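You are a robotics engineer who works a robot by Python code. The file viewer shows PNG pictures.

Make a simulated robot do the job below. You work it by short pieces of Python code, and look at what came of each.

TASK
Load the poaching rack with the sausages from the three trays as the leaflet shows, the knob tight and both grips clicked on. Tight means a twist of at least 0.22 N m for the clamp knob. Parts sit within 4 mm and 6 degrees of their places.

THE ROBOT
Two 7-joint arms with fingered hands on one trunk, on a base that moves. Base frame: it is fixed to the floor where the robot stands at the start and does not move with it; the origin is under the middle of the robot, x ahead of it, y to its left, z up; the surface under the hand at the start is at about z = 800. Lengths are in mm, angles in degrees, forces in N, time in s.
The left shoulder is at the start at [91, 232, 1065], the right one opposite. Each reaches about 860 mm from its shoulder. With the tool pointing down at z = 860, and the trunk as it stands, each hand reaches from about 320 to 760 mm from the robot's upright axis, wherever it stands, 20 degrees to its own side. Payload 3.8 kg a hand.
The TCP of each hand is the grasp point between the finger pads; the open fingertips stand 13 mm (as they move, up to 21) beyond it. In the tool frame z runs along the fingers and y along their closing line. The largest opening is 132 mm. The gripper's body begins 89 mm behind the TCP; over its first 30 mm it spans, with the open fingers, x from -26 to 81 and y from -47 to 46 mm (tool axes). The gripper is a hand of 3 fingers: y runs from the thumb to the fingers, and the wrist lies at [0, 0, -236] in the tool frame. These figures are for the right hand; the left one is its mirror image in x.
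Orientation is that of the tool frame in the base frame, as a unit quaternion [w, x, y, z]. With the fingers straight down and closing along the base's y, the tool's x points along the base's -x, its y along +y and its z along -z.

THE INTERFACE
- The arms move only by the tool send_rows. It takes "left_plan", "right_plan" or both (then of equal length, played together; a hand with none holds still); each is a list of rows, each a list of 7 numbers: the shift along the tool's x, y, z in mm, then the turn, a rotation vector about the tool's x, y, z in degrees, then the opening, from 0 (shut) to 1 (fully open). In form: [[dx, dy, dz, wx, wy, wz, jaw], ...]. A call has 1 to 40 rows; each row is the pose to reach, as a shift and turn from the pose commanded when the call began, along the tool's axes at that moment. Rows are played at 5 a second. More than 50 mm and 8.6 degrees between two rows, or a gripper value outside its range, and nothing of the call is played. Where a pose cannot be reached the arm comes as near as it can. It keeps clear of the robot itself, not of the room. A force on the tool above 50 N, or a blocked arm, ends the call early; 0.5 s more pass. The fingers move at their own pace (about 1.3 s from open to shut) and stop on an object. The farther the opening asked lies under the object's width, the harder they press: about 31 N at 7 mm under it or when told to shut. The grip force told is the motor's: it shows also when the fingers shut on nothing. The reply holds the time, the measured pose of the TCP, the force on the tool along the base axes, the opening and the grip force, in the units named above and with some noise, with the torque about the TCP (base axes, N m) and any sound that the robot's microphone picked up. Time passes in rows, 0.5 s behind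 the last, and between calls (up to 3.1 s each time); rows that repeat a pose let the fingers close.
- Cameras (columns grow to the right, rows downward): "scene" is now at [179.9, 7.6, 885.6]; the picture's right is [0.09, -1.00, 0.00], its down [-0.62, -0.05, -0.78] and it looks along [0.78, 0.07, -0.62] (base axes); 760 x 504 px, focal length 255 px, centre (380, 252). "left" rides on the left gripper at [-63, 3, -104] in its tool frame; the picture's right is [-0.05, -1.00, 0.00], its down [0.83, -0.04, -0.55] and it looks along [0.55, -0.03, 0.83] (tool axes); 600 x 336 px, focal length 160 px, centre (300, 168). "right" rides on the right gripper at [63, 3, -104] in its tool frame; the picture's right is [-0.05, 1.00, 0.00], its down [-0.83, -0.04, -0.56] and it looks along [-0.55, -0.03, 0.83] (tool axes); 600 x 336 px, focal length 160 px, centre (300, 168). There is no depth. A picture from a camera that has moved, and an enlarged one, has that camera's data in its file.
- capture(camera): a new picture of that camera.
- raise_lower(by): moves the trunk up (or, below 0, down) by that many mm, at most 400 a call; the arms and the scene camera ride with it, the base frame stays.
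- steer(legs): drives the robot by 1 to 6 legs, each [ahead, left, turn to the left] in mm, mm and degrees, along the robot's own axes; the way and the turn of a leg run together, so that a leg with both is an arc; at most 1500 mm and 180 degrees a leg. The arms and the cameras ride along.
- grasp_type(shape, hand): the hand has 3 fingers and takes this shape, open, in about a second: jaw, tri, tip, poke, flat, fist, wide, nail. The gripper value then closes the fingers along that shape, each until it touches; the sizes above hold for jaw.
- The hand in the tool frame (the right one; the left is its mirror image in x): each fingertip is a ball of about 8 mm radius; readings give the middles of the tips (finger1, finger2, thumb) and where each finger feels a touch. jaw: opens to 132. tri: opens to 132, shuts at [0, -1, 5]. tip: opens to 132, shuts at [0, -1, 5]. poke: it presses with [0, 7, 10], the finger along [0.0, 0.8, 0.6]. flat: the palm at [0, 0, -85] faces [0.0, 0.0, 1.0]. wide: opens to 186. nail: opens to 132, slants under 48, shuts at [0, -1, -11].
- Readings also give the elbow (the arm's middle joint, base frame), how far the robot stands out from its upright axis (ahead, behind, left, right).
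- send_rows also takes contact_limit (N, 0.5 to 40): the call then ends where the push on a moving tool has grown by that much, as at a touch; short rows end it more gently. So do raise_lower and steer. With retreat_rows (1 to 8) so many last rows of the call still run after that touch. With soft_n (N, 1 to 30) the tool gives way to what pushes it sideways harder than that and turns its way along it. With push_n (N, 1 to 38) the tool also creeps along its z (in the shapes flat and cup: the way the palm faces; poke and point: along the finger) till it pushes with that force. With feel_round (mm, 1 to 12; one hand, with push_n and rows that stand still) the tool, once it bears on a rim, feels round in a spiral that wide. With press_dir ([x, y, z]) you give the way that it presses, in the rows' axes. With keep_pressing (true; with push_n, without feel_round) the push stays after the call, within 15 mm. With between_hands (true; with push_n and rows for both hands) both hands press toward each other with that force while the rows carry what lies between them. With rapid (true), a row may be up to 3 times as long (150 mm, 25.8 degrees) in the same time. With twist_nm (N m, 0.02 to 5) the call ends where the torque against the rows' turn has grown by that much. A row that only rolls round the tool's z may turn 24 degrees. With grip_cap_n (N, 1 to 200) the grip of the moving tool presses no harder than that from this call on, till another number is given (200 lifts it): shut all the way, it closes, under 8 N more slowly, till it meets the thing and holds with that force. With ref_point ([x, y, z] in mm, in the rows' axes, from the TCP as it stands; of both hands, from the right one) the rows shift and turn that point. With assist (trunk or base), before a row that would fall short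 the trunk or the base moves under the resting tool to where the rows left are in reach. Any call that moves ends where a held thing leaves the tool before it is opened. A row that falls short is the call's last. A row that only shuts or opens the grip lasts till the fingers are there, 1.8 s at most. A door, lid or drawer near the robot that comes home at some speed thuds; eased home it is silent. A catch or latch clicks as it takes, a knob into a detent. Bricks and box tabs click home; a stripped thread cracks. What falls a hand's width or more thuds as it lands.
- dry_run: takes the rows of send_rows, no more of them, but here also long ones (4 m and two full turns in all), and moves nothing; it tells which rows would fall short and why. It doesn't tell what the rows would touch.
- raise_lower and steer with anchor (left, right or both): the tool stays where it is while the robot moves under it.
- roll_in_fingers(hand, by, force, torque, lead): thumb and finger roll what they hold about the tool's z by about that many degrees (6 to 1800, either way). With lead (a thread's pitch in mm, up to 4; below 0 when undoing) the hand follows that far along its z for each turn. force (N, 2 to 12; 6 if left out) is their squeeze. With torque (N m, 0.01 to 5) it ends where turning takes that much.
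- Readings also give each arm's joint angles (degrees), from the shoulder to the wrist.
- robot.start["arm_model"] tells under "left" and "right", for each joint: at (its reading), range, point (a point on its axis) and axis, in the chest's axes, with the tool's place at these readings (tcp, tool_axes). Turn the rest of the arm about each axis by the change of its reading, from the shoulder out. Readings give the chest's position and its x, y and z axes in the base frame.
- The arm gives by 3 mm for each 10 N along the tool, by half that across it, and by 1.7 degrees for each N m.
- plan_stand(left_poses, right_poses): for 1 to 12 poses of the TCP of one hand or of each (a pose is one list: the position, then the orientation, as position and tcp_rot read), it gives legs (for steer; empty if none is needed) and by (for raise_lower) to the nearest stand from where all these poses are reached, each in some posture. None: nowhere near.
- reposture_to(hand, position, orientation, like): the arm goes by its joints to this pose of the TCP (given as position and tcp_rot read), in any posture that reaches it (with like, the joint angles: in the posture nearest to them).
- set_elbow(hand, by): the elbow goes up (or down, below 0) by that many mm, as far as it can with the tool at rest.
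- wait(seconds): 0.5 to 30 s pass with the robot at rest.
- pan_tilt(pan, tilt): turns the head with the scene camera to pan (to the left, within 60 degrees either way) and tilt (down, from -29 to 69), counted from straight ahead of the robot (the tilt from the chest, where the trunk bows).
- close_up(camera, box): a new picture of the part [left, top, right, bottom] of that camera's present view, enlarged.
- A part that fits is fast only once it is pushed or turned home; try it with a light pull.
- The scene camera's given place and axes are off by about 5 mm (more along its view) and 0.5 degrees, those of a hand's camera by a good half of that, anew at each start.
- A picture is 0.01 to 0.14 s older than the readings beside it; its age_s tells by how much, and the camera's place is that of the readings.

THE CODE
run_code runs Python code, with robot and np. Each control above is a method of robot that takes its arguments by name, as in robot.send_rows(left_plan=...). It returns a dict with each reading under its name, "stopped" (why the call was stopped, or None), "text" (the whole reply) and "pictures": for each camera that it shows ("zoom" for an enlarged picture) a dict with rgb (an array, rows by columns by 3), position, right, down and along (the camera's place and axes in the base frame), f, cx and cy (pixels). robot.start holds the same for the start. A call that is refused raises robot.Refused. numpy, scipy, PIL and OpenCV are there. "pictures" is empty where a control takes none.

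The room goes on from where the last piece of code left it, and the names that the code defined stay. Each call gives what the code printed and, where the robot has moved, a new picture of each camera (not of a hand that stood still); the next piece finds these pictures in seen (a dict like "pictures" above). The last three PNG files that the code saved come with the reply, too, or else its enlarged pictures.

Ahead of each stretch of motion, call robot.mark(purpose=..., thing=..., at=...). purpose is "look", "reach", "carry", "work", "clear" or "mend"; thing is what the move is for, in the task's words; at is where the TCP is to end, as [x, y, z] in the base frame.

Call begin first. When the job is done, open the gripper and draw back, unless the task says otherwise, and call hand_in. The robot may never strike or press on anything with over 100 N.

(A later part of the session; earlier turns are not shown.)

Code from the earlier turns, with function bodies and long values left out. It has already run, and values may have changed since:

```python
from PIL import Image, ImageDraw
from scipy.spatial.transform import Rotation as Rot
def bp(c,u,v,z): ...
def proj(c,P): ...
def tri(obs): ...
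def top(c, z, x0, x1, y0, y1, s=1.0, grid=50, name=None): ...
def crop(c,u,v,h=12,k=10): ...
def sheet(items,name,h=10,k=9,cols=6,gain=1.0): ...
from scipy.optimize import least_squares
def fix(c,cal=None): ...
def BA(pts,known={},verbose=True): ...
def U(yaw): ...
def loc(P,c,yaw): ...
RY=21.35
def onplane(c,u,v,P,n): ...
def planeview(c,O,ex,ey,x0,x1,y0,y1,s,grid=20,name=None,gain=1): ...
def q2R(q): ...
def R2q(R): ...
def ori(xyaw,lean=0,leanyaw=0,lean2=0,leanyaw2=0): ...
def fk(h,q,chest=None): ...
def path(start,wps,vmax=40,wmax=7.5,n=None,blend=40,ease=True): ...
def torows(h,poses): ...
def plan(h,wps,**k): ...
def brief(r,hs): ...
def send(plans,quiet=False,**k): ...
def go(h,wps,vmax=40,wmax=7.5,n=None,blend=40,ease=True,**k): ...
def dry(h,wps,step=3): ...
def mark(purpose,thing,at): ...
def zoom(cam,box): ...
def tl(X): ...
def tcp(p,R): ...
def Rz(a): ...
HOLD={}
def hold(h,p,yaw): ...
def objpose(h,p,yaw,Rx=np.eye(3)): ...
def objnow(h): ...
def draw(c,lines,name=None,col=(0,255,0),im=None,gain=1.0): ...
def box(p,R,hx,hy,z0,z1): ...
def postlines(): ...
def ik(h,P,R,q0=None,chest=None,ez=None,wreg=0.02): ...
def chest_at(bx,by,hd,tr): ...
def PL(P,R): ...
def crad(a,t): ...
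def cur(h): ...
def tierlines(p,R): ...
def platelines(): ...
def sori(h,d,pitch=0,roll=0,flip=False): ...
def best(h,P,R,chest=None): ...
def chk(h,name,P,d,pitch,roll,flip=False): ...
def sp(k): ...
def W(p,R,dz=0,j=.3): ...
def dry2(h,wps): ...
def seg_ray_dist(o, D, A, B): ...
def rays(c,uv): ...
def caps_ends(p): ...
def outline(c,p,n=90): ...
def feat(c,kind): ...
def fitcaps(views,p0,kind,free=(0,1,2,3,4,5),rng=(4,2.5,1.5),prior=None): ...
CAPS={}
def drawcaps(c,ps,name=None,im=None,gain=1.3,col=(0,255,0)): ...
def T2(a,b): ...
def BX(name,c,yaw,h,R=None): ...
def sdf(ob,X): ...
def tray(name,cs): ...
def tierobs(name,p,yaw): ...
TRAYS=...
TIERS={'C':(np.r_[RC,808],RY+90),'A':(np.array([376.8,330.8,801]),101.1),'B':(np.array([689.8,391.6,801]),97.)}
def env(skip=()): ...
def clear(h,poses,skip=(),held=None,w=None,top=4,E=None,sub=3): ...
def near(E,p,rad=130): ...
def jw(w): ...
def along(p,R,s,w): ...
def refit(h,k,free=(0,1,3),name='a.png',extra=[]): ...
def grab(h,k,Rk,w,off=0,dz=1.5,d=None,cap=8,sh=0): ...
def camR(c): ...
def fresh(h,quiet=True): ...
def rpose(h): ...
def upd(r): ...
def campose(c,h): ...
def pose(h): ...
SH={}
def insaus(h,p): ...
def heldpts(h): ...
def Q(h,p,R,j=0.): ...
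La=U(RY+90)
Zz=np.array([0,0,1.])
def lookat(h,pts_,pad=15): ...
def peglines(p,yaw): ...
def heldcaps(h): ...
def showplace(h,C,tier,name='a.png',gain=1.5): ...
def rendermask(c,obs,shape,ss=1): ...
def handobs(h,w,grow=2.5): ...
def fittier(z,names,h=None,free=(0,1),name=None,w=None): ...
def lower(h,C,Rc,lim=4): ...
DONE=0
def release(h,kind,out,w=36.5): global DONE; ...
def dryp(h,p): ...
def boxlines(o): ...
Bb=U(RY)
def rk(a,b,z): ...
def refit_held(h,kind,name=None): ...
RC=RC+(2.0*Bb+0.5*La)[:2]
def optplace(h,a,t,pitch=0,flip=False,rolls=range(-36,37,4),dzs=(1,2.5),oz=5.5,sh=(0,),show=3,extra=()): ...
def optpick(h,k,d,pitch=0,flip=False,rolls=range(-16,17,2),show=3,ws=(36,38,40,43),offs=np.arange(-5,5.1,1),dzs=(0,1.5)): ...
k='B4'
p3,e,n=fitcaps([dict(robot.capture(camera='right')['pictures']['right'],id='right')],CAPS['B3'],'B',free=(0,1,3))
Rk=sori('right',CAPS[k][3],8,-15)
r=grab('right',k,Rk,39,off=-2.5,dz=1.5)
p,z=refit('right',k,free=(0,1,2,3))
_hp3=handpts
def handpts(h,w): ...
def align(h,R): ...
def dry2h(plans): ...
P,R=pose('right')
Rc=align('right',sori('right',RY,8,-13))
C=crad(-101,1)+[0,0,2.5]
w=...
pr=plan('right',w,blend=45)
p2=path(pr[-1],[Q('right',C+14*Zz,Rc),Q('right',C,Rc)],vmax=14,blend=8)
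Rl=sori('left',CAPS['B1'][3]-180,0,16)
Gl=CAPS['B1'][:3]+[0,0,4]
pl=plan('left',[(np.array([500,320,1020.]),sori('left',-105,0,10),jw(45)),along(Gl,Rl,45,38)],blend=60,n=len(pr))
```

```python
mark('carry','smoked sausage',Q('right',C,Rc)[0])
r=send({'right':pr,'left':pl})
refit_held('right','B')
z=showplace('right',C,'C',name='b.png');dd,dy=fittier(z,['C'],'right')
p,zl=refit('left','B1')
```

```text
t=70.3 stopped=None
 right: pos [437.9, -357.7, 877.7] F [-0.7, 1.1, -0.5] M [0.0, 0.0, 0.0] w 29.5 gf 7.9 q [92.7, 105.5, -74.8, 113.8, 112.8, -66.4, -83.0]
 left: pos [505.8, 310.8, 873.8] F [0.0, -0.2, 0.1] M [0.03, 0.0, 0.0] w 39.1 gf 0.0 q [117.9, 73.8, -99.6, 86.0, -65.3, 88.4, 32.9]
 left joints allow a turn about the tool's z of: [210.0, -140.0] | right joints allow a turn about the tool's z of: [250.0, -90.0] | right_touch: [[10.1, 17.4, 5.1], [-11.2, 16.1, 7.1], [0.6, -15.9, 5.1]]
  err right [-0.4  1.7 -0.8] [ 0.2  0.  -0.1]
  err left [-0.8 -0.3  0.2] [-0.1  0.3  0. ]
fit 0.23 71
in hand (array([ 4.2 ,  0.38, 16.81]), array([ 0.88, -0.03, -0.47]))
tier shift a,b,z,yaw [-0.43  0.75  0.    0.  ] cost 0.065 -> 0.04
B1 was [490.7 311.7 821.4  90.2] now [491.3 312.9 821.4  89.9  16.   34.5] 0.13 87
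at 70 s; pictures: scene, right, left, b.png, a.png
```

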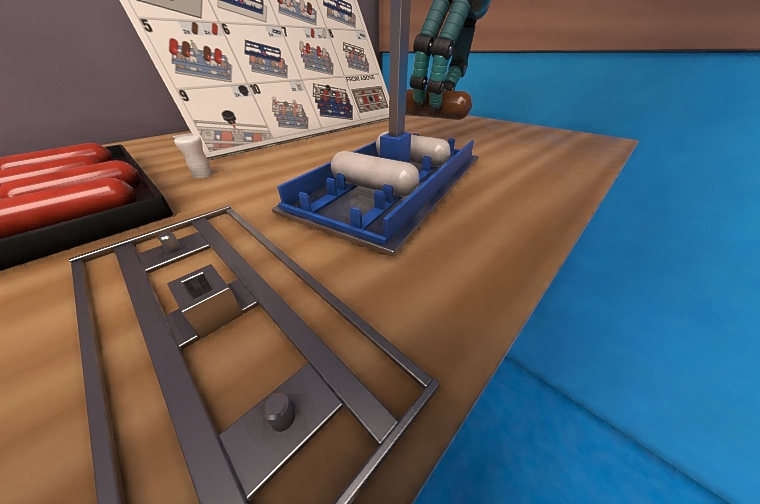

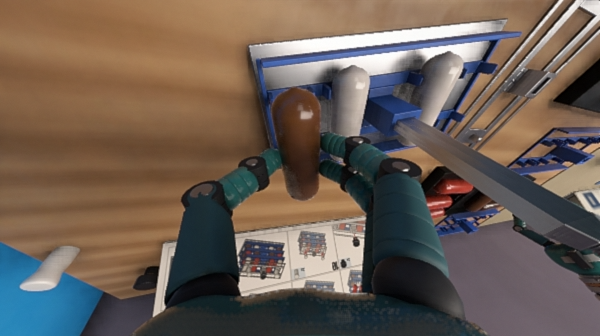

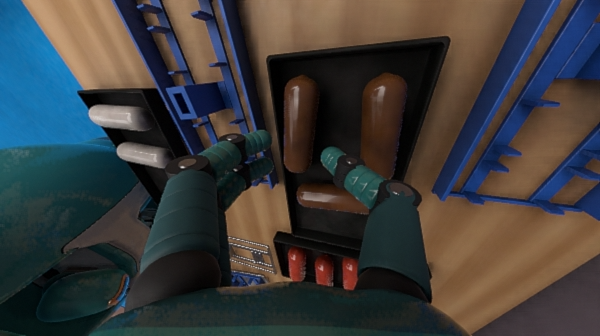

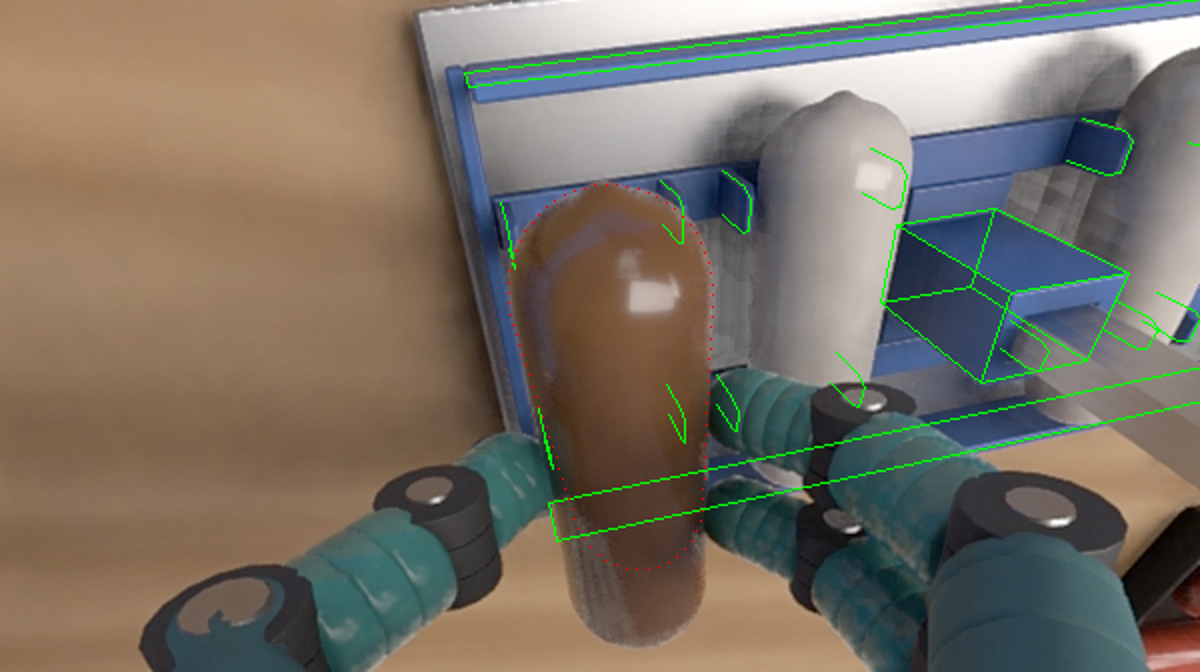

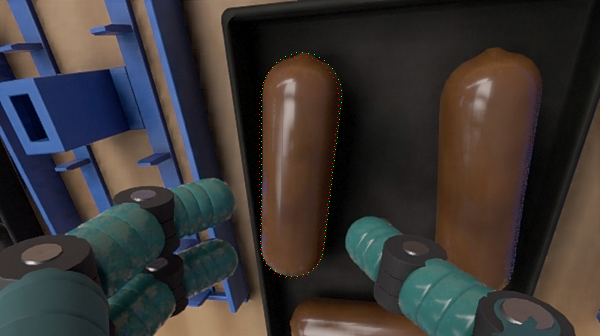

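```python
SH['right']=(np.array([1.03,-0.27,7.4]),np.array([0.989,-0.01,-0.147]))
CAPS['B1']=p
drawcaps(z,[heldcaps('right')],'b.png')
C=crad(-101,1)+dd+[0,0,2.3]
r=lower('right',C,Rc)
draw(zl,sum([boxlines(o) for o in TRAYS[6:10]],[]),gain=2.2).resize((1200,672)).save('a.png')
print(fitcaps([zl],CAPS['B1'],'B',free=(0,1,2,3)))
```

```text
t=72.6 stopped=None
 right: pos [436.8, -350.9, 836.7] F [0.1, 0.6, -1.5] M [0.01, 0.04, 0.01] w 29.5 gf 8.2 q [88.4, 103.0, -76.7, 114.5, 109.1, -60.4, -81.9]
 right joints allow a turn about the tool's z of: [250.0, -90.0] | right_touch: [[11.4, 16.8, 5.5], [-10.7, 15.8, 6.5], [-0.7, -15.5, 4.7]]
  err right [-0.2 -0.5 -0.6] [ 0.3  0.  -0.1]
sausage at [   0.4 -101.8  829.7]
(array([491.16, 312.61, 820.84,  89.94,  16.  ,  34.5 ,   0.  ]), 0.14730173741932973, 87)
at 73 s; pictures: scene, right, b.png, a.png
```

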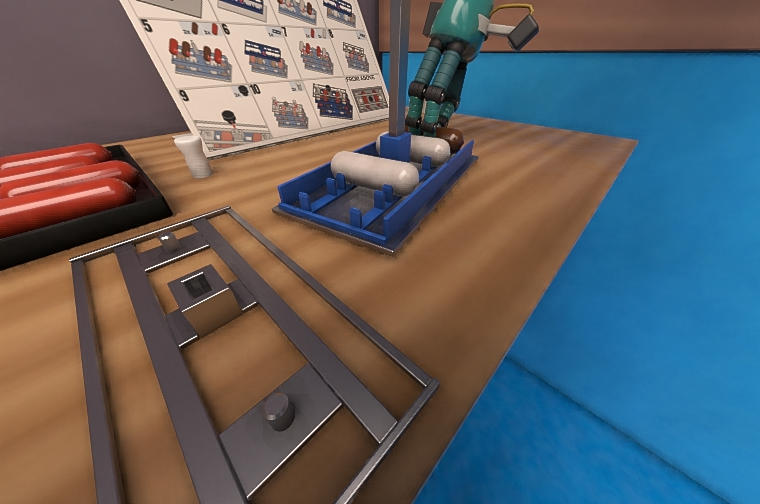

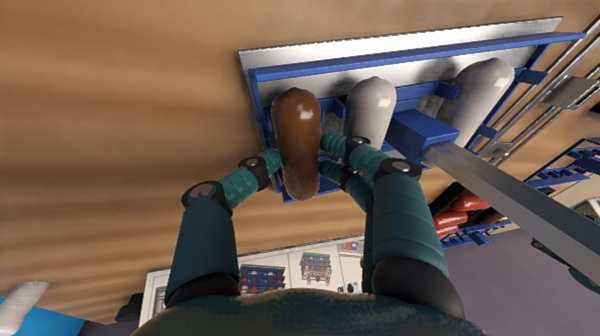

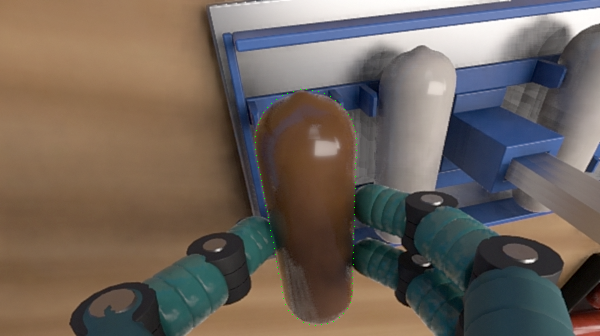

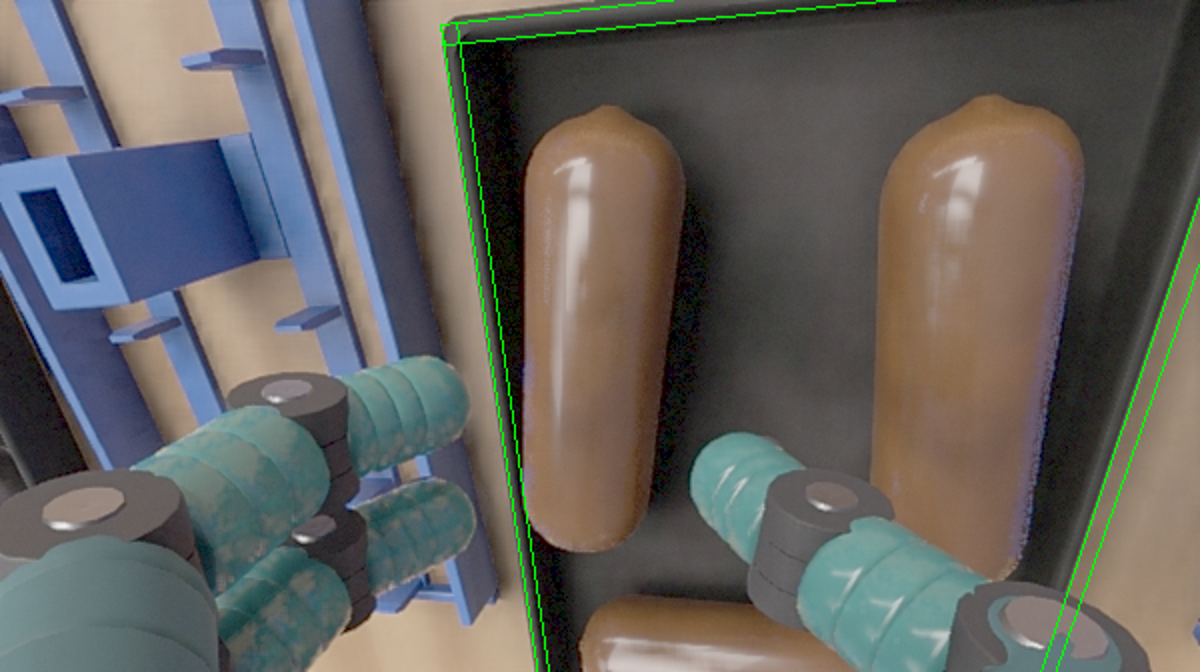

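```python
def release(h,kind,a,t,w=37):
    global DONE
    P,R=pose(h);DONE+=1;CAPS[f'{kind}p{DONE}']=np.array([*(crad(a,t)+[0,0,.7]),RY,16,34.5,0])
    mark('clear',{'W':'white','B':'smoked','R':'red'}[kind]+' sausage',P-45*R[:,2])
    r=send({h:[(P,R,jw(w))]},quiet=True);SH.pop(h)
    print('released: w',r[h+'_width'],'F',r[h+'_contact_force'],[l for l in r['text'].split('\n') if 'touch' in l],r['stopped'])
    P,R=pose(h)
    return (P+np.sign(a)*La-40*R[:,2],R,jw(w+1))
w0=release('right','B',-101,1)
PARK=(rk(-235,15,965),sori('right',RY,8,-15),jw(39))
pr=plan('right',[w0,PARK],vmax=28,blend=25)
CAPS['B1'][:3]=[491.2,312.7,821.1]
Rl=sori('left',CAPS['B1'][3]-180,0,15);Gl=CAPS['B1'][:3]+[0,0,4.3]+[0.5,0,0]
pl=plan('left',[along(Gl,Rl,22,38),along(Gl,Rl,0,38)],vmax=14,blend=8,n=len(pr))
print(clear('right',pr),clear('left',pl))
mark('reach','smoked sausage',tcp(Gl,Rl))
r=send({'right':pr,'left':pl})
P,R=pose('left');r=send({'left':[(P,R,0.)]},grip_cap_n=8,quiet=True);brief(r,['left'])
p,z=refit('left','B1',free=(0,1,2,3));insaus('left',p);print(r['left_fingertips'])
```

```text
released: w 34.6 F [0.6, 0.1, -1.1] [] None
[(4.8, 'Bp3', 'f10.0', 845), (6.0, 'Wp2', 'nail', 845), (11.1, 'tCpeg', 'f10.0', 845), (12.5, 'tCend', 'nail', 845)] [(2.1, 'Btfloor', 'nail', 830), (2.5, 'Btwall', 'f20.0', 830), (2.6, 'B1', 'th0.0', 830), (5.6, 'table', 'nail', 830)]
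t=75.9 stopped=None
 right: pos [496.7, -468.4, 964.1] F [-0.4, 0.6, -0.5] M [-0.01, -0.01, 0.01] w 37.0 gf 0.0 q [96.2, 99.6, -67.1, 79.6, 118.8, -90.0, -104.8]
 left: pos [494.5, 313.5, 827.8] F [0.1, -0.4, 0.6] M [0.02, 0.02, 0.04] w 38.9 gf 0.1 q [113.6, 74.6, -100.2, 90.2, -68.7, 81.8, 34.7]
 left joints allow a turn about the tool's z of: [210.0, -140.0] | right joints allow a turn about the tool's z of: [280.0, -60.0]
  err right [-0.3 -0.7  0.2] [-0.  -0.  -0.2]
  err left [ 1.6 -0.9  1.2] [-0.  -0.2  0.2]
t=77.0 stopped=None
 left: pos [493.8, 311.9, 830.2] F [0.5, -0.1, 2.5] M [0.0, 0.05, 0.02] w 28.3 gf 8.1 q [113.7, 74.6, -100.2, 90.2, -68.6, 81.9, 34.7]
 left joints allow a turn about the tool's z of: [210.0, -140.0] | left_mean force: [-0.55, 0.16, 1.76] | left_touch: [[-11.2, 17.2, 6.8], [12.0, 19.9, 9.8], [-0.4, -14.7, 6.7]] | right_mean force: [-0.01, 0.07, -0.18]
B1 was [491.2 312.7 821.1  89.9] now [490.9 313.2 820.7  89.5  16.   34.5] 0.21 79
in hand (array([0.14, 0.21, 9.74]), array([1.  , 0.01, 0.  ]))
[[-11.8, 22.9, 4.9], [11.5, 23.3, 5.3], [0.2, -22.0, 3.8]]
at 77 s; pictures: scene, right, left, a.png
```

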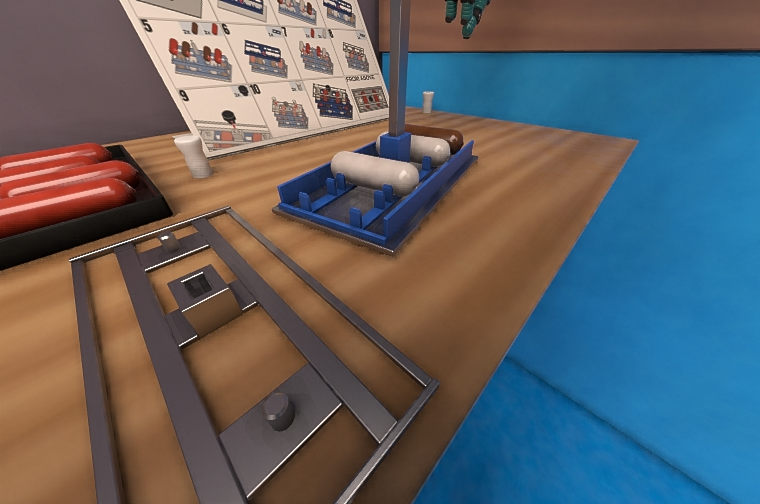

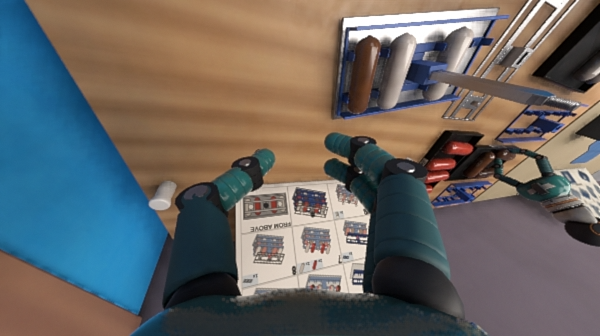

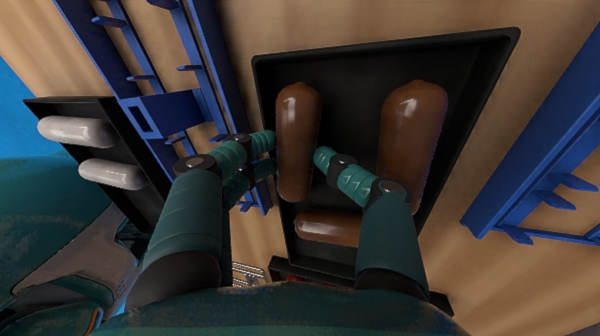

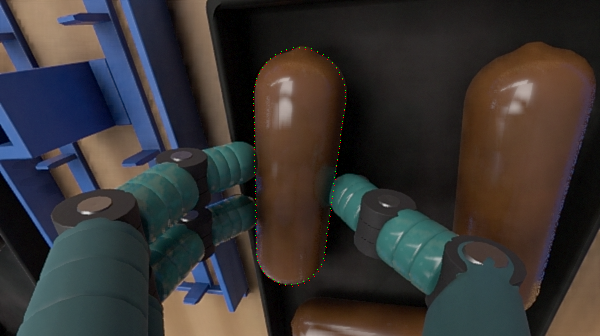

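```python
CAPS.pop('B1')
o=optplace('left',101,1,0,True,rolls=range(0,25,4),oz=9.7)
Rc=align('left',sori('left',RY,0,max(o[1],10),True));C=crad(101,1)+[0,0,2.3]
mark('carry','smoked sausage',Q('left',C,Rc)[0])
P,R=pose('left')
r=go('left',[(P-35*R[:,2]+[3,0,0],R,0)],vmax=14)
refit_held('left','B','a.png')
w=[Q('left',[490,230,925],sori('left',-105,0,8)),Q('left',[410,-40,925],sori('left',RY+12,0,12,True)),Q('left',C+8*La+42*Zz,Rc)]
pl=plan('left',w,blend=50);p2=path(pl[-1],[Q('left',C+14*Zz,Rc),Q('left',C,Rc)],vmax=14,blend=8)
print(len(pl),clear('left',pl,held=heldpts('left'),w=29,top=4));print(clear('left',p2,held=heldpts('left'),w=29,top=6));dryp('left',pl+p2)
```

```text
left 101 1 pitch 0 True [(2.7, 16, 0, 1, 'tCpeg', 'f10.0'), (2.7, 12, 0, 1, 'tCpeg', 'f10.0'), (2.7, 8, 0, 1, 'tCpeg', 'f20.0')]
t=78.5 stopped=None
 left: pos [506.8, 312.0, 864.1] F [0.4, -0.3, -0.1] M [-0.01, -0.03, 0.01] w 27.8 gf 8.1 q [116.3, 74.3, -98.6, 87.3, -67.2, 86.5, 33.6]
 left joints allow a turn about the tool's z of: [210.0, -140.0] | left_touch: [[-11.4, 15.7, 7.3], [12.0, 16.2, 8.0], [0.3, -15.2, 5.3]]
  err left [ 1.  -1.   0.2] [ 0.  -0.2 -0. ]
fit 0.28 71
in hand (array([ 0.19, -0.5 , 10.48]), array([1.  , 0.01, 0.  ]))
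16 [(25.7, 'B3', 'held', 871), (27.8, 'tCpeg', 'held', 882), (30.9, 'tCside', 'held', 882), (31.3, 'Btwall', 'held', 871)]
[(1.2, 'tCpeg', 'held', 840), (1.9, 'tCrail', 'held', 840), (2.9, 'tCpeg', 'f10.0', 840), (5.4, 'tCside', 'held', 840), (5.9, 'tCend', 'nail', 840), (6.3, 'plate', 'held', 840)]
dry: every row is in reach
at 78 s; pictures: scene, left, a.png
```

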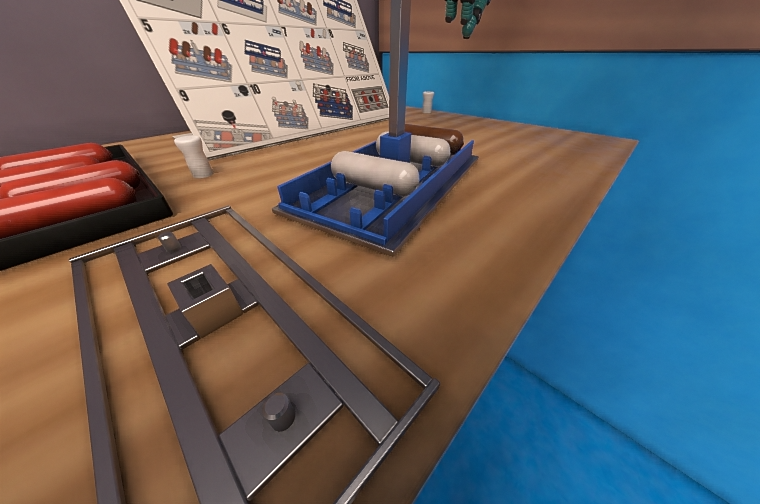

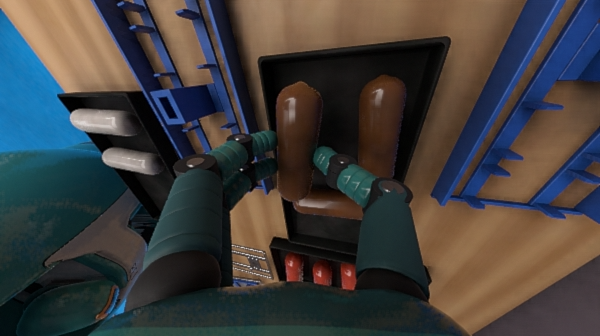

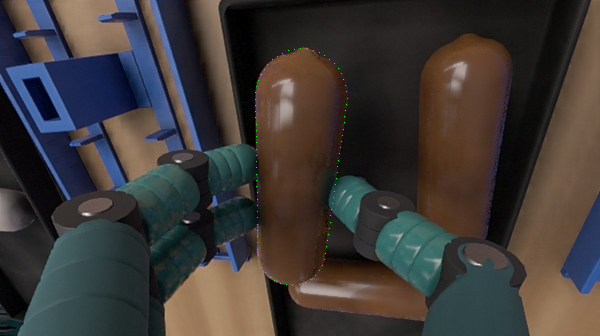

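```python
r=send({'left':pl})
z=showplace('left',C,'C',name='b.png');dd,dy=fittier(z,['C'],'left',name='a.png')
```

```text
t=82.1 stopped=None
 left: pos [357.8, -148.7, 880.0] F [-0.3, -0.1, -0.9] M [-0.03, -0.01, -0.01] w 27.5 gf 8.2 q [128.4, 26.4, -87.4, 109.1, -90.9, 63.1, 44.3]
 left joints allow a turn about the tool's z of: [210.0, -130.0] | left_touch: [[-10.9, 16.4, 6.6], [11.5, 15.9, 6.8], [-0.1, -14.9, 6.8]]
  err left [ 0.2  0.8 -0.5] [ 0.2 -0.2 -0. ]
tier shift a,b,z,yaw [-2.14 -1.96  0.    0.  ] cost 0.162 -> 0.014
at 82 s; pictures: scene, left, b.png, a.png
```

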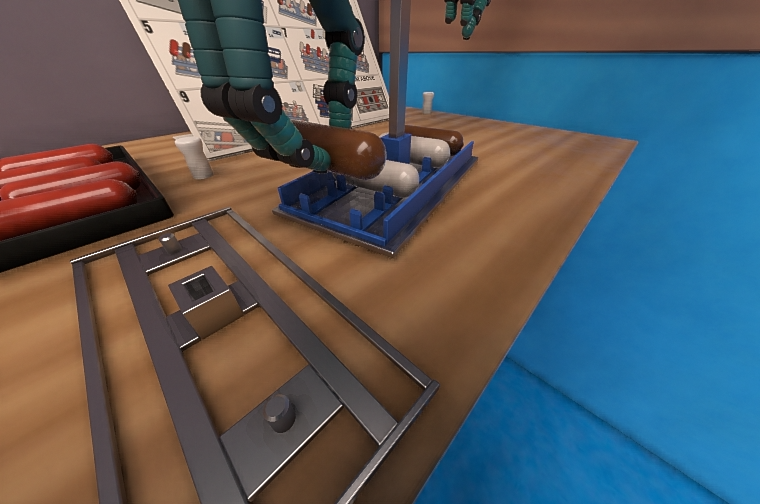

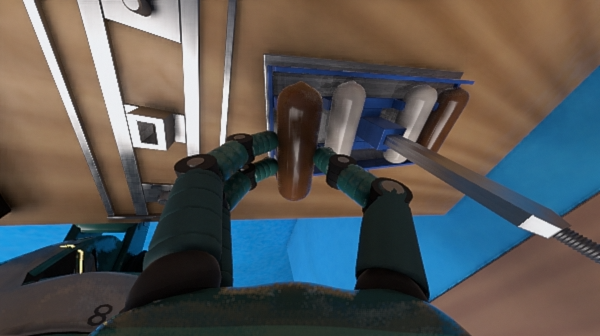

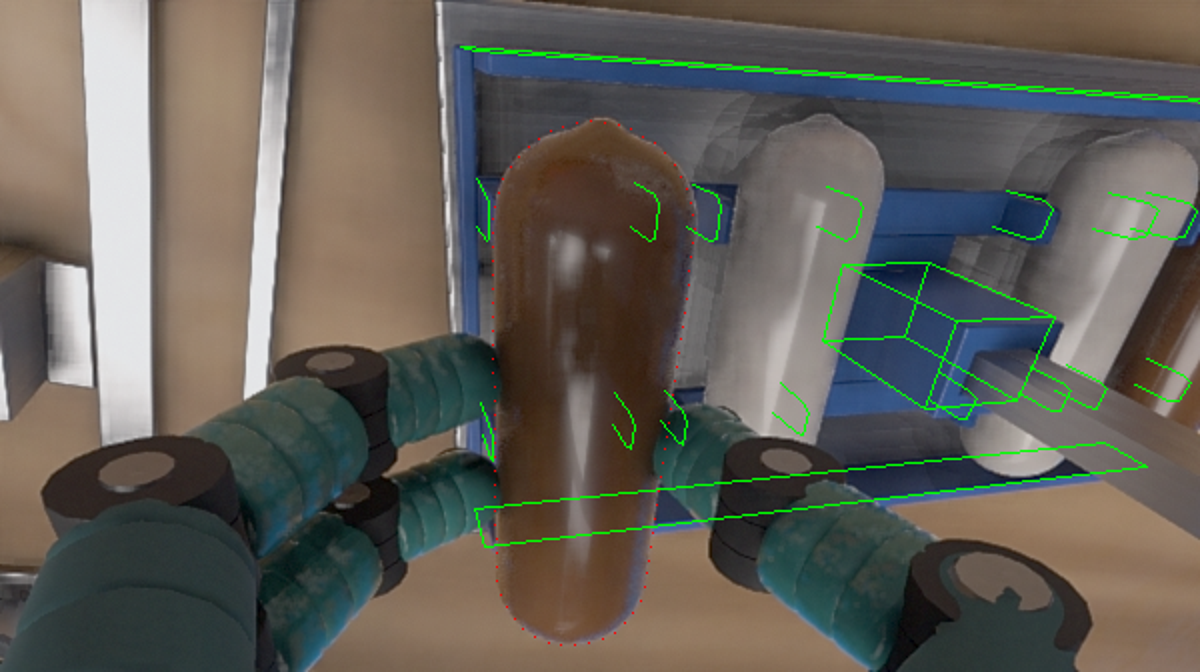

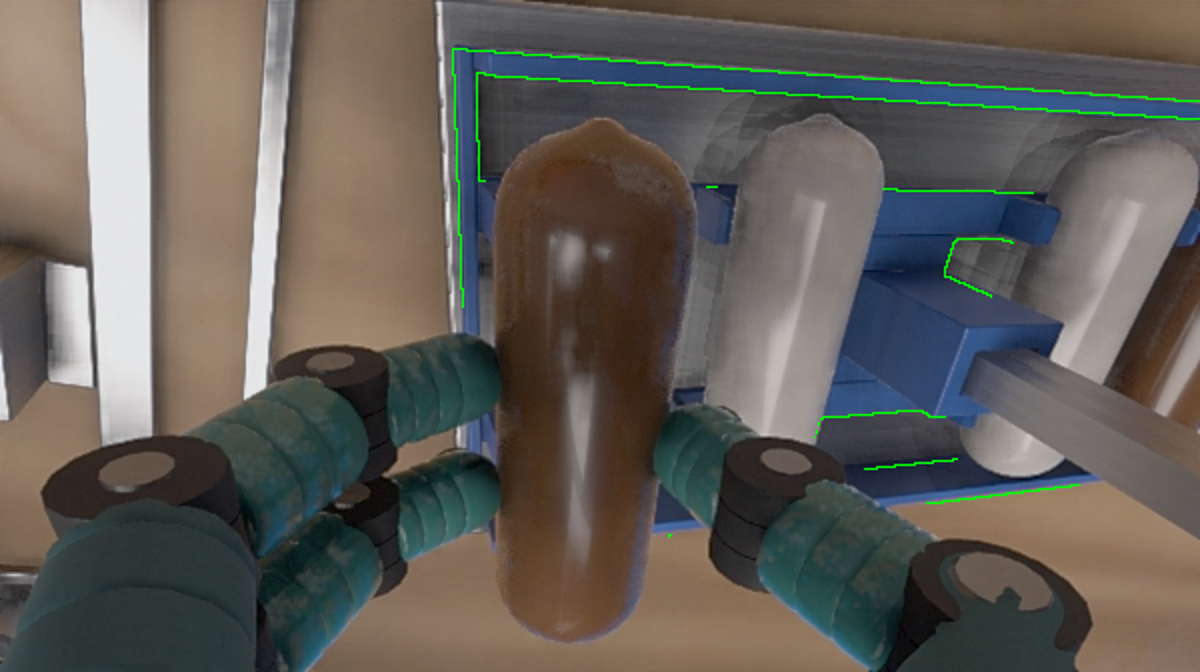

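```python
DL=dd.copy()
C=crad(101,1)+dd+[0,0,2.0]
r=lower('left',C,Rc)
def hubori(h,d,tilt): return sori(h,d,tilt,0)
RA=hubori('left',101.1-180,35);hA=np.array([377.3,331.5,832])
P,R=pose('left')
w=[(P-40*R[:,2],R,jw(38)),(np.array([370,-20,935.]),sori('left',RY+25,-5,20,True),jw(40)),(np.array([372,290,930.]),RA,jw(42)),(tcp(hA+[0,0,55],RA),RA,jw(42))]
p=path((P,R,jw(37)),w,blend=50);print(len(p),clear('left',p[1:]))
RA2=hubori('left',RY-90,35)
p2=path(p[-1],[(tcp(hA,RA),RA,.3),(tcp(hA+[0,0,120],RA),RA,.3),(tcp([390,0,1050],RA2),RA2,.3),(tcp([*RC,1050],RA2),RA2,.3),(tcp([*RC,886],RA2),RA2,.3)],vmax=50)
dryp('left',p+p2)
```

```text
t=84.2 stopped=None
 left: pos [359.8, -159.3, 840.1] F [-0.7, -0.1, -1.1] M [-0.03, 0.01, -0.05] w 27.5 gf 7.8 q [124.6, 22.8, -90.4, 106.1, -95.8, 60.5, 45.0]
 left joints allow a turn about the tool's z of: [210.0, -130.0] | left_touch: [[-10.8, 15.9, 6.6], [11.9, 16.2, 7.6], [-0.1, -15.0, 6.2]]
  err left [0.  0.5 1.2] [-0.1  0.2 -0.1]
sausage at [ -1.8  99.3 831.2]
17 [(28.1, 'tAhub', 'f20.0', 891), (30.9, 'tCpeg', 'nail', 875), (34.2, 'frame', 'nail', 875), (35.1, 'Wp1', 'nail', 875)]
dry: every row is in reach
at 84 s; pictures: scene, left
```

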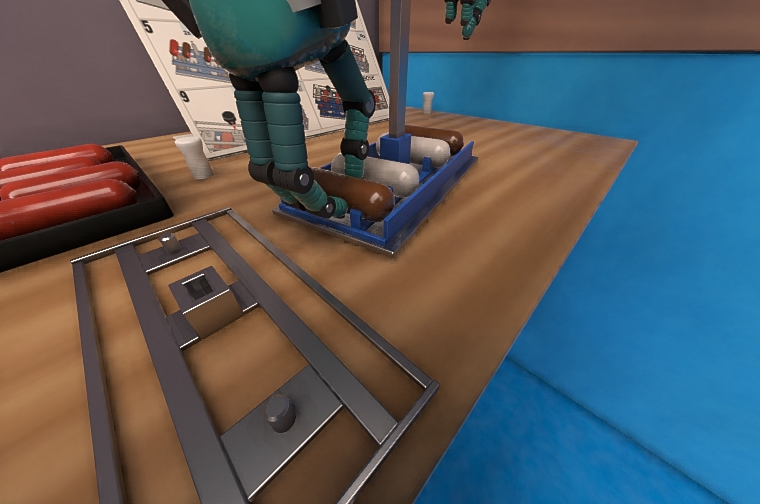

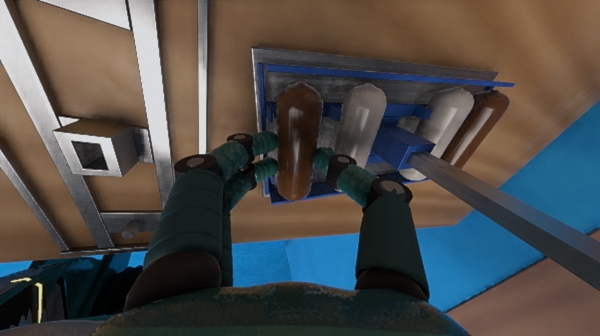

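```python
w[0]=release('left','B',101,1)
mark('reach','second blue tier',tcp(hA,RA))
r=go('left',w,blend=50)
zA=lookat('left',[np.array([377,331,z_])+a*U(101)+b*U(11) for z_ in(801,850) for a in(-125,60) for b in(-60,60)],5)
def fitfree(z,n,h,name='a.png'):
    p,y=TIERS[n];d,dy=fittier(z,[n],h,free=(0,1,3),name=name);TIERS[n]=(p+d,y+dy);print(TIERS[n])
fitfree(zA,'A','left')
Zt1=zoom('scene',[265,110,485,256])
```

```text
released: w 36.5 F [-0.7, -0.6, 0.0] [] None
t=89.1 stopped=None
 left: pos [376.5, 333.5, 888.3] F [-0.9, -1.2, -1.4] M [-0.03, 0.02, 0.02] w 41.3 gf 0.0 q [110.0, 120.0, -102.4, 122.0, -47.1, 53.6, 15.8]
 left joints allow a turn about the tool's z of: [190.0, -160.0]
  err left [-1.1  0.6 -3.3] [ 0.1 -0.5 -0.2]
tier shift a,b,z,yaw [0.98 1.37 0.   0.37] cost 0.091 -> 0.067
(array([377.95, 332.02, 801.  ]), np.float64(101.46775863645185))
at 89 s; pictures: scene, left, a.png
```

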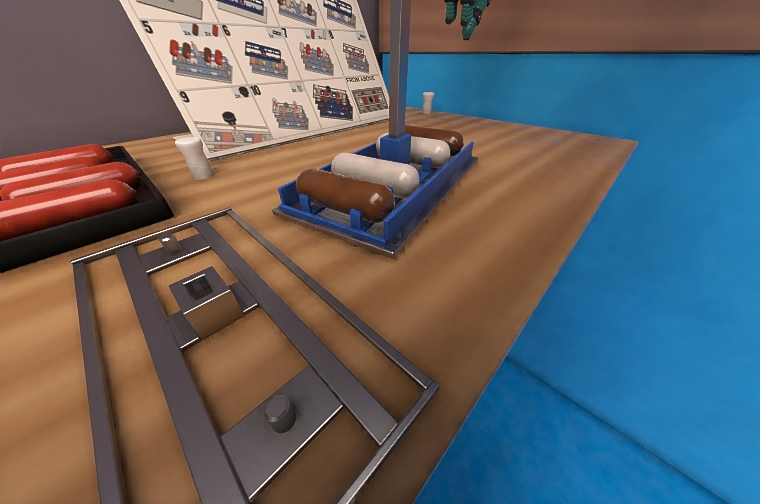

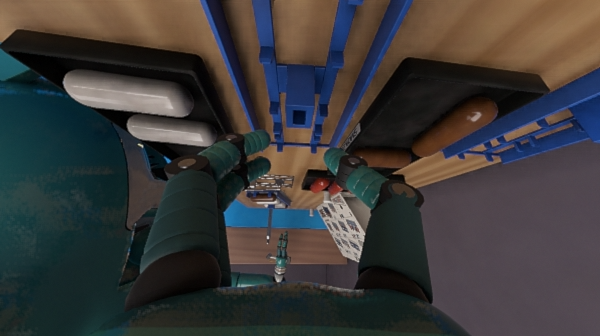

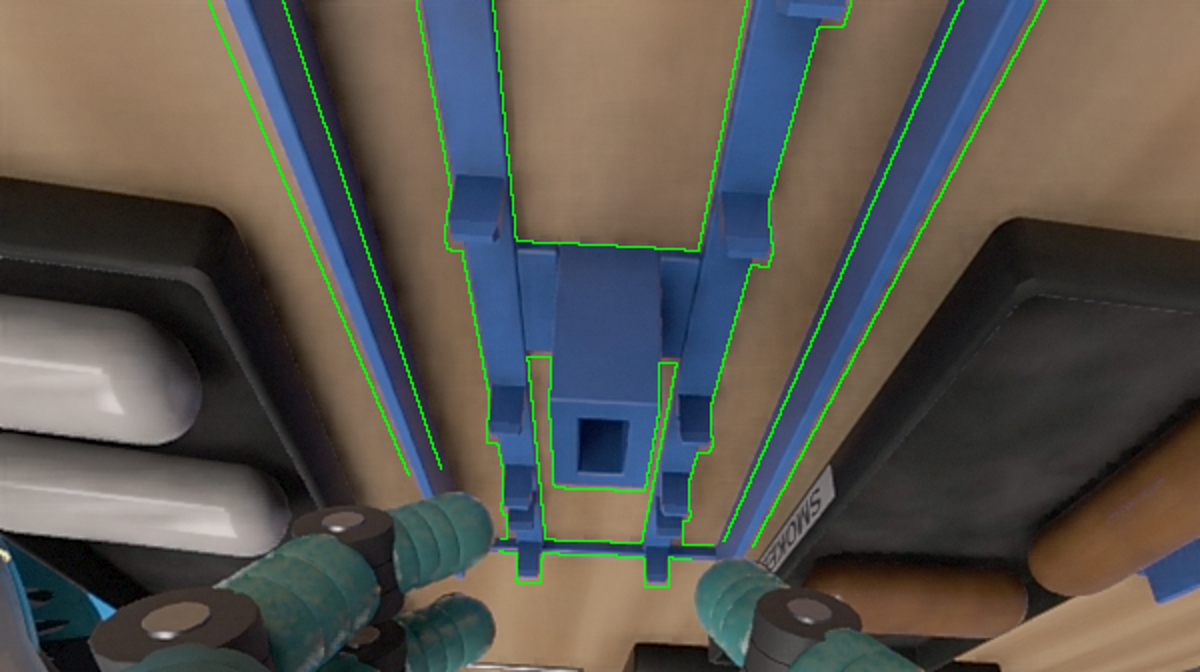

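```python
c=fix(zA)
H=[bp(c,u/2,v/2,848) for u,v in [(554,399),(660,402),(646,486),(555,482)]];print(np.array(H),np.mean(H,0))
d4,dy4=fittier(zA,['A'],'left',free=(0,1,2,3))
pA,yA=TIERS['A'];pA=pA+d4;yA+=dy4;print(pA,yA)
hA=np.r_[(pA[:2]+np.mean(H,0)[:2])/2,pA[2]+31.5];RA=hubori('left',yA-180,35)
r=go('left',[(tcp(hA+[0,0,25],RA),RA,jw(40)),(tcp(hA,RA),RA,jw(38))],vmax=20,blend=8)
P,R=pose('left');r=send({'left':[(P,R,0.)]},grip_cap_n=22,quiet=True);brief(r,['left']);print(r['left_fingertips'])
Zg=zoom('left',[250,95,350,195])
hold('left',[hA[0],hA[1],pA[2]],yA);print(HOLD['left'][0])
p,Ro=objnow('left');draw(Zg,box(p,Ro,14.7,11.4,0,47),'a.png',gain=1.5)
```

```text
[[364.64 345.23 848.  ]
 [385.9  350.01 848.  ]
 [391.82 321.64 848.  ]
 [369.52 317.3  848.  ]] [377.97 333.55 848.  ]
tier shift a,b,z,yaw [-2.71  0.29 -3.8  -0.18] cost 0.067 -> 0.032
[378.77 329.42 797.2 ] 101.28558913555673
t=90.4 stopped=None
 left: pos [378.4, 332.9, 834.4] F [0.0, -0.1, -0.1] M [0.01, 0.01, -0.03] w 38.7 gf 0.1 q [104.4, 114.7, -107.2, 120.2, -46.4, 44.6, 10.7]
 left joints allow a turn about the tool's z of: [180.0, -160.0]
  err left [-1.4 -2.2  1.9] [-0.   0.3  0.2]
t=91.7 stopped=None
 left: pos [378.6, 333.1, 834.9] F [-0.3, 0.7, -0.2] M [0.0, 0.0, 0.01] w 19.4 gf 21.6 q [104.4, 114.8, -107.1, 120.3, -46.5, 44.6, 10.8]
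 left joints allow a turn about the tool's z of: [180.0, -160.0] | left_mean force: [-0.25, -0.13, -0.03] | left_touch: [[-10.7, 10.3, 4.8], [12.2, 11.2, 4.3], [0.0, -12.9, 3.8]] | right_mean force: [-0.03, -0.14, -0.31]
[[-11.9, 15.8, 5.1], [11.5, 15.4, 4.7], [0.3, -19.7, 3.7]]
[-20.71  -1.77  31.51]
at 92 s; pictures: scene, left, a.png
```

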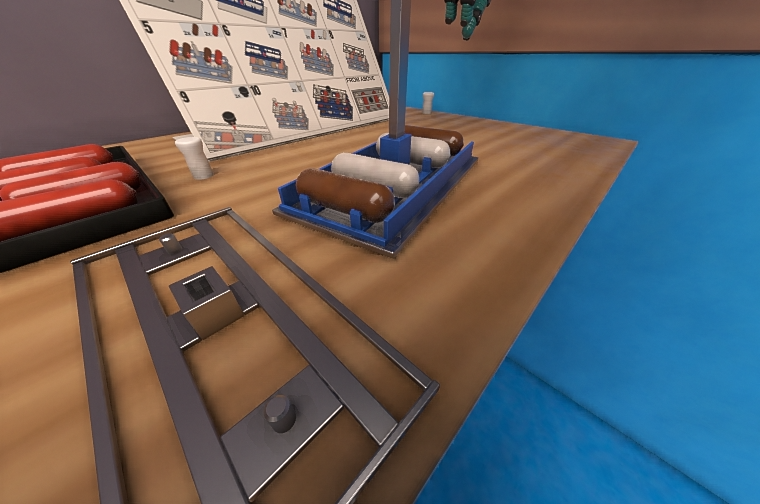

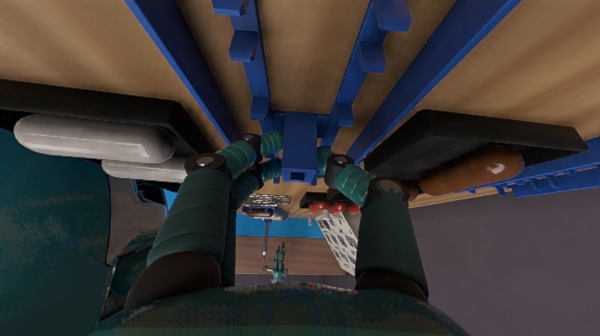

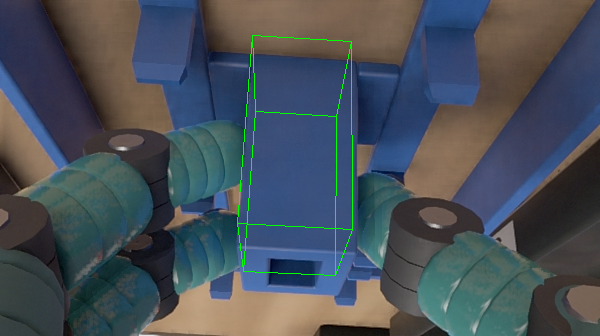

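```python
def fithub(obs,p0,yaw,d):
    """obs: (cam, (along d, left of d, z) signs, u, v)"""
    def f(x):
        o=[]
        for c,(a,b,zz),u,v in obs:
            X=x[:3]+a*14.7*U(d+x[3])+b*11.4*U(d+x[3]+90)+[0,0,zz]
            o.append(proj(fix(c),X)-[u,v])
        return np.concatenate(o+[[x[3]*2]])
    s=least_squares(f,np.r_[p0,0]);print(s.x.round(1),s.fun.round(1));return s.x[:3],yaw+s.x[3]
d=yA-180
obs=[(Zg,(-1,-1,47.2),239,245),(Zg,(-1,1,47.2),359,252),(Zg,(1,1,47.2),343,295),(Zg,(1,-1,47.2),243,291),(Zg,(-1,-1,0),250,55),(Zg,(-1,1,0),355,61)]
pA,_=fithub(obs,[378,332,801],yA,d)
obs2=[(zA,(-1,-1,47.2),277,199.5),(zA,(-1,1,47.2),330,201),(zA,(1,1,47.2),323,243),(zA,(1,-1,47.2),277.5,241),(zA,(-1,-1,0),279.5,123.5),(zA,(-1,1,0),329,125)]
fithub(obs2,[378,332,801],yA,d)
hold('left',pA,yA);print(HOLD['left'][0]);p,Ro=objnow('left');draw(Zg,box(p,Ro,14.7,11.4,0,47)+peglines(p,yA),'a.png',gain=1.5)
```

```text
[379.1 331.3 801.8   0.4] [ 0.3  2.6 -2.8  1.  -4.1 -0.2  3.2 -0.2  4.2 -1.8 -0.5 -2.   0.9]
[378.9 329.3 797.4   0.1] [-0.6  0.  -0.3  0.9 -0.5 -0.2  1.   0.1  1.6 -1.  -0.9  0.   0.2]
[-17.85  -2.44  27.89]
at 92 s; pictures: a.png
```

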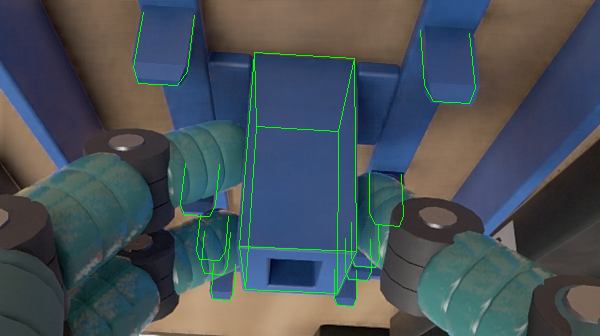

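```python
TIERS.pop('A')
def tierpts(h):
    o,Ro=HOLD[h];X=[[a,b,z] for a in np.linspace(-123,123,13) for b in(-57,-27,27,57) for z in(3,19)]
    return np.c_[np.array(X)@Ro.T+o,np.full(len(X),3.)]
YT=RY+90;RL=RC+DL[:2]*0.7
mark('carry','second blue tier',objpose('left',[*RL,855],YT)[0])
w=[(*objpose('left',[pA[0],pA[1],885],yA),0),(*objpose('left',[390,60,1020],107),0),(*objpose('left',[*RL,1022],YT),0),(*objpose('left',[*RL,1002],YT),0)]
p=plan('left',w,blend=50);print(len(p),clear('left',p,held=tierpts('left'),w=20))
if dryp('left',p+path(p[-1],[(*objpose('left',[*RL,855],YT),0)])):
    r=send({'left':p})
    p,Ro=objnow('left');print(p)
    Za=zoom('left',[240,30,360,190])
    im=draw(Za,box(p,Ro,14.7,11.4,0,47),gain=1.5);draw(Za,postlines(),col=(255,0,0),im=im).resize((1200,672),Image.BICUBIC).save('a.png')
```

```text
21 [(12.2, 'table', 'held', 846), (16.3, 'Btwall', 'held', 846), (19.6, 'Btfloor', 'held', 846), (23.0, 'stud', 'held', 1035)]
dry: every row is in reach
t=96.3 stopped=None
 left: pos [398.0, -254.9, 1034.4] F [-0.4, 0.0, -1.5] M [-0.03, -0.01, -0.03] w 19.9 gf 22.0 q [144.0, 25.3, -83.9, 94.5, -81.8, 51.5, 127.3]
 left joints allow a turn about the tool's z of: [300.0, -70.0] | left_touch: [[-10.8, 11.5, 4.5], [12.1, 11.7, 5.1], [-0.4, -13.5, 3.1]]
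  err left [1.4 1.  0.1] [-0.1  0.  -0.3]
[ 399.18 -255.13 1002.06]
at 96 s; pictures: scene, left, a.png
```

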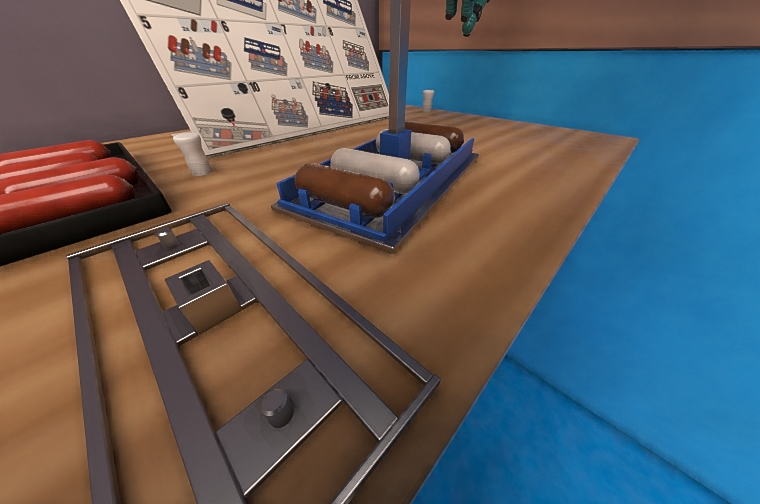

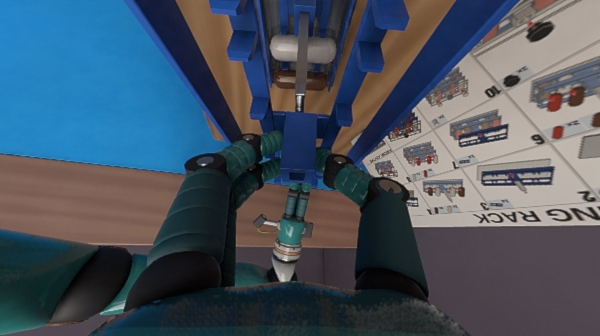

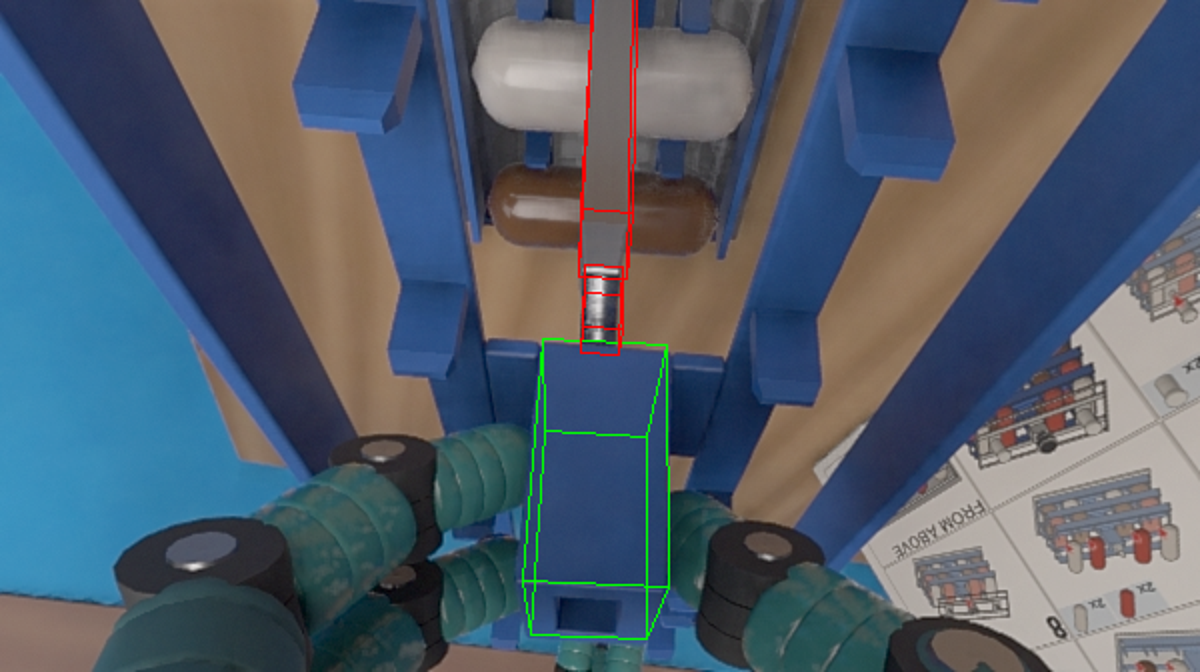

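```python
tg=RC+[0,-0.5]
r=go('left',[(*objpose('left',[*tg,996],YT),0),(*objpose('left',[*tg,851],YT),0)],vmax=5,blend=2,ease=False,contact_limit=7)
print(objnow('left')[0])
```

```text
t=103.3 stopped=stopped in row 31 (left hand): the force on the tool changed by as much as was asked; the commanded pose now lies on the row's line, as far along as the tool got
 left: pos [396.6, -256.0, 888.9] F [-0.5, -0.5, 0.8] M [0.0, 0.02, -0.04] w 19.9 gf 22.1 q [134.2, 18.7, -96.2, 98.8, -104.3, 40.2, 143.8]
 left joints allow a turn about the tool's z of: [320.0, -80.0] | stopped in row 31 (left hand): the force on the tool changed by as much as was asked; the commanded pose now lies on the row's line, as far along as the tool got | left_touch: [[-11.0, 10.8, 4.9], [12.1, 10.5, 5.3], [-0.1, -12.9, 2.6]]
  err left [-1.  -0.8  4.9] [-0.3  0.1  0.2]
[ 397.42 -255.52  855.91]
at 103 s; pictures: scene, left
```

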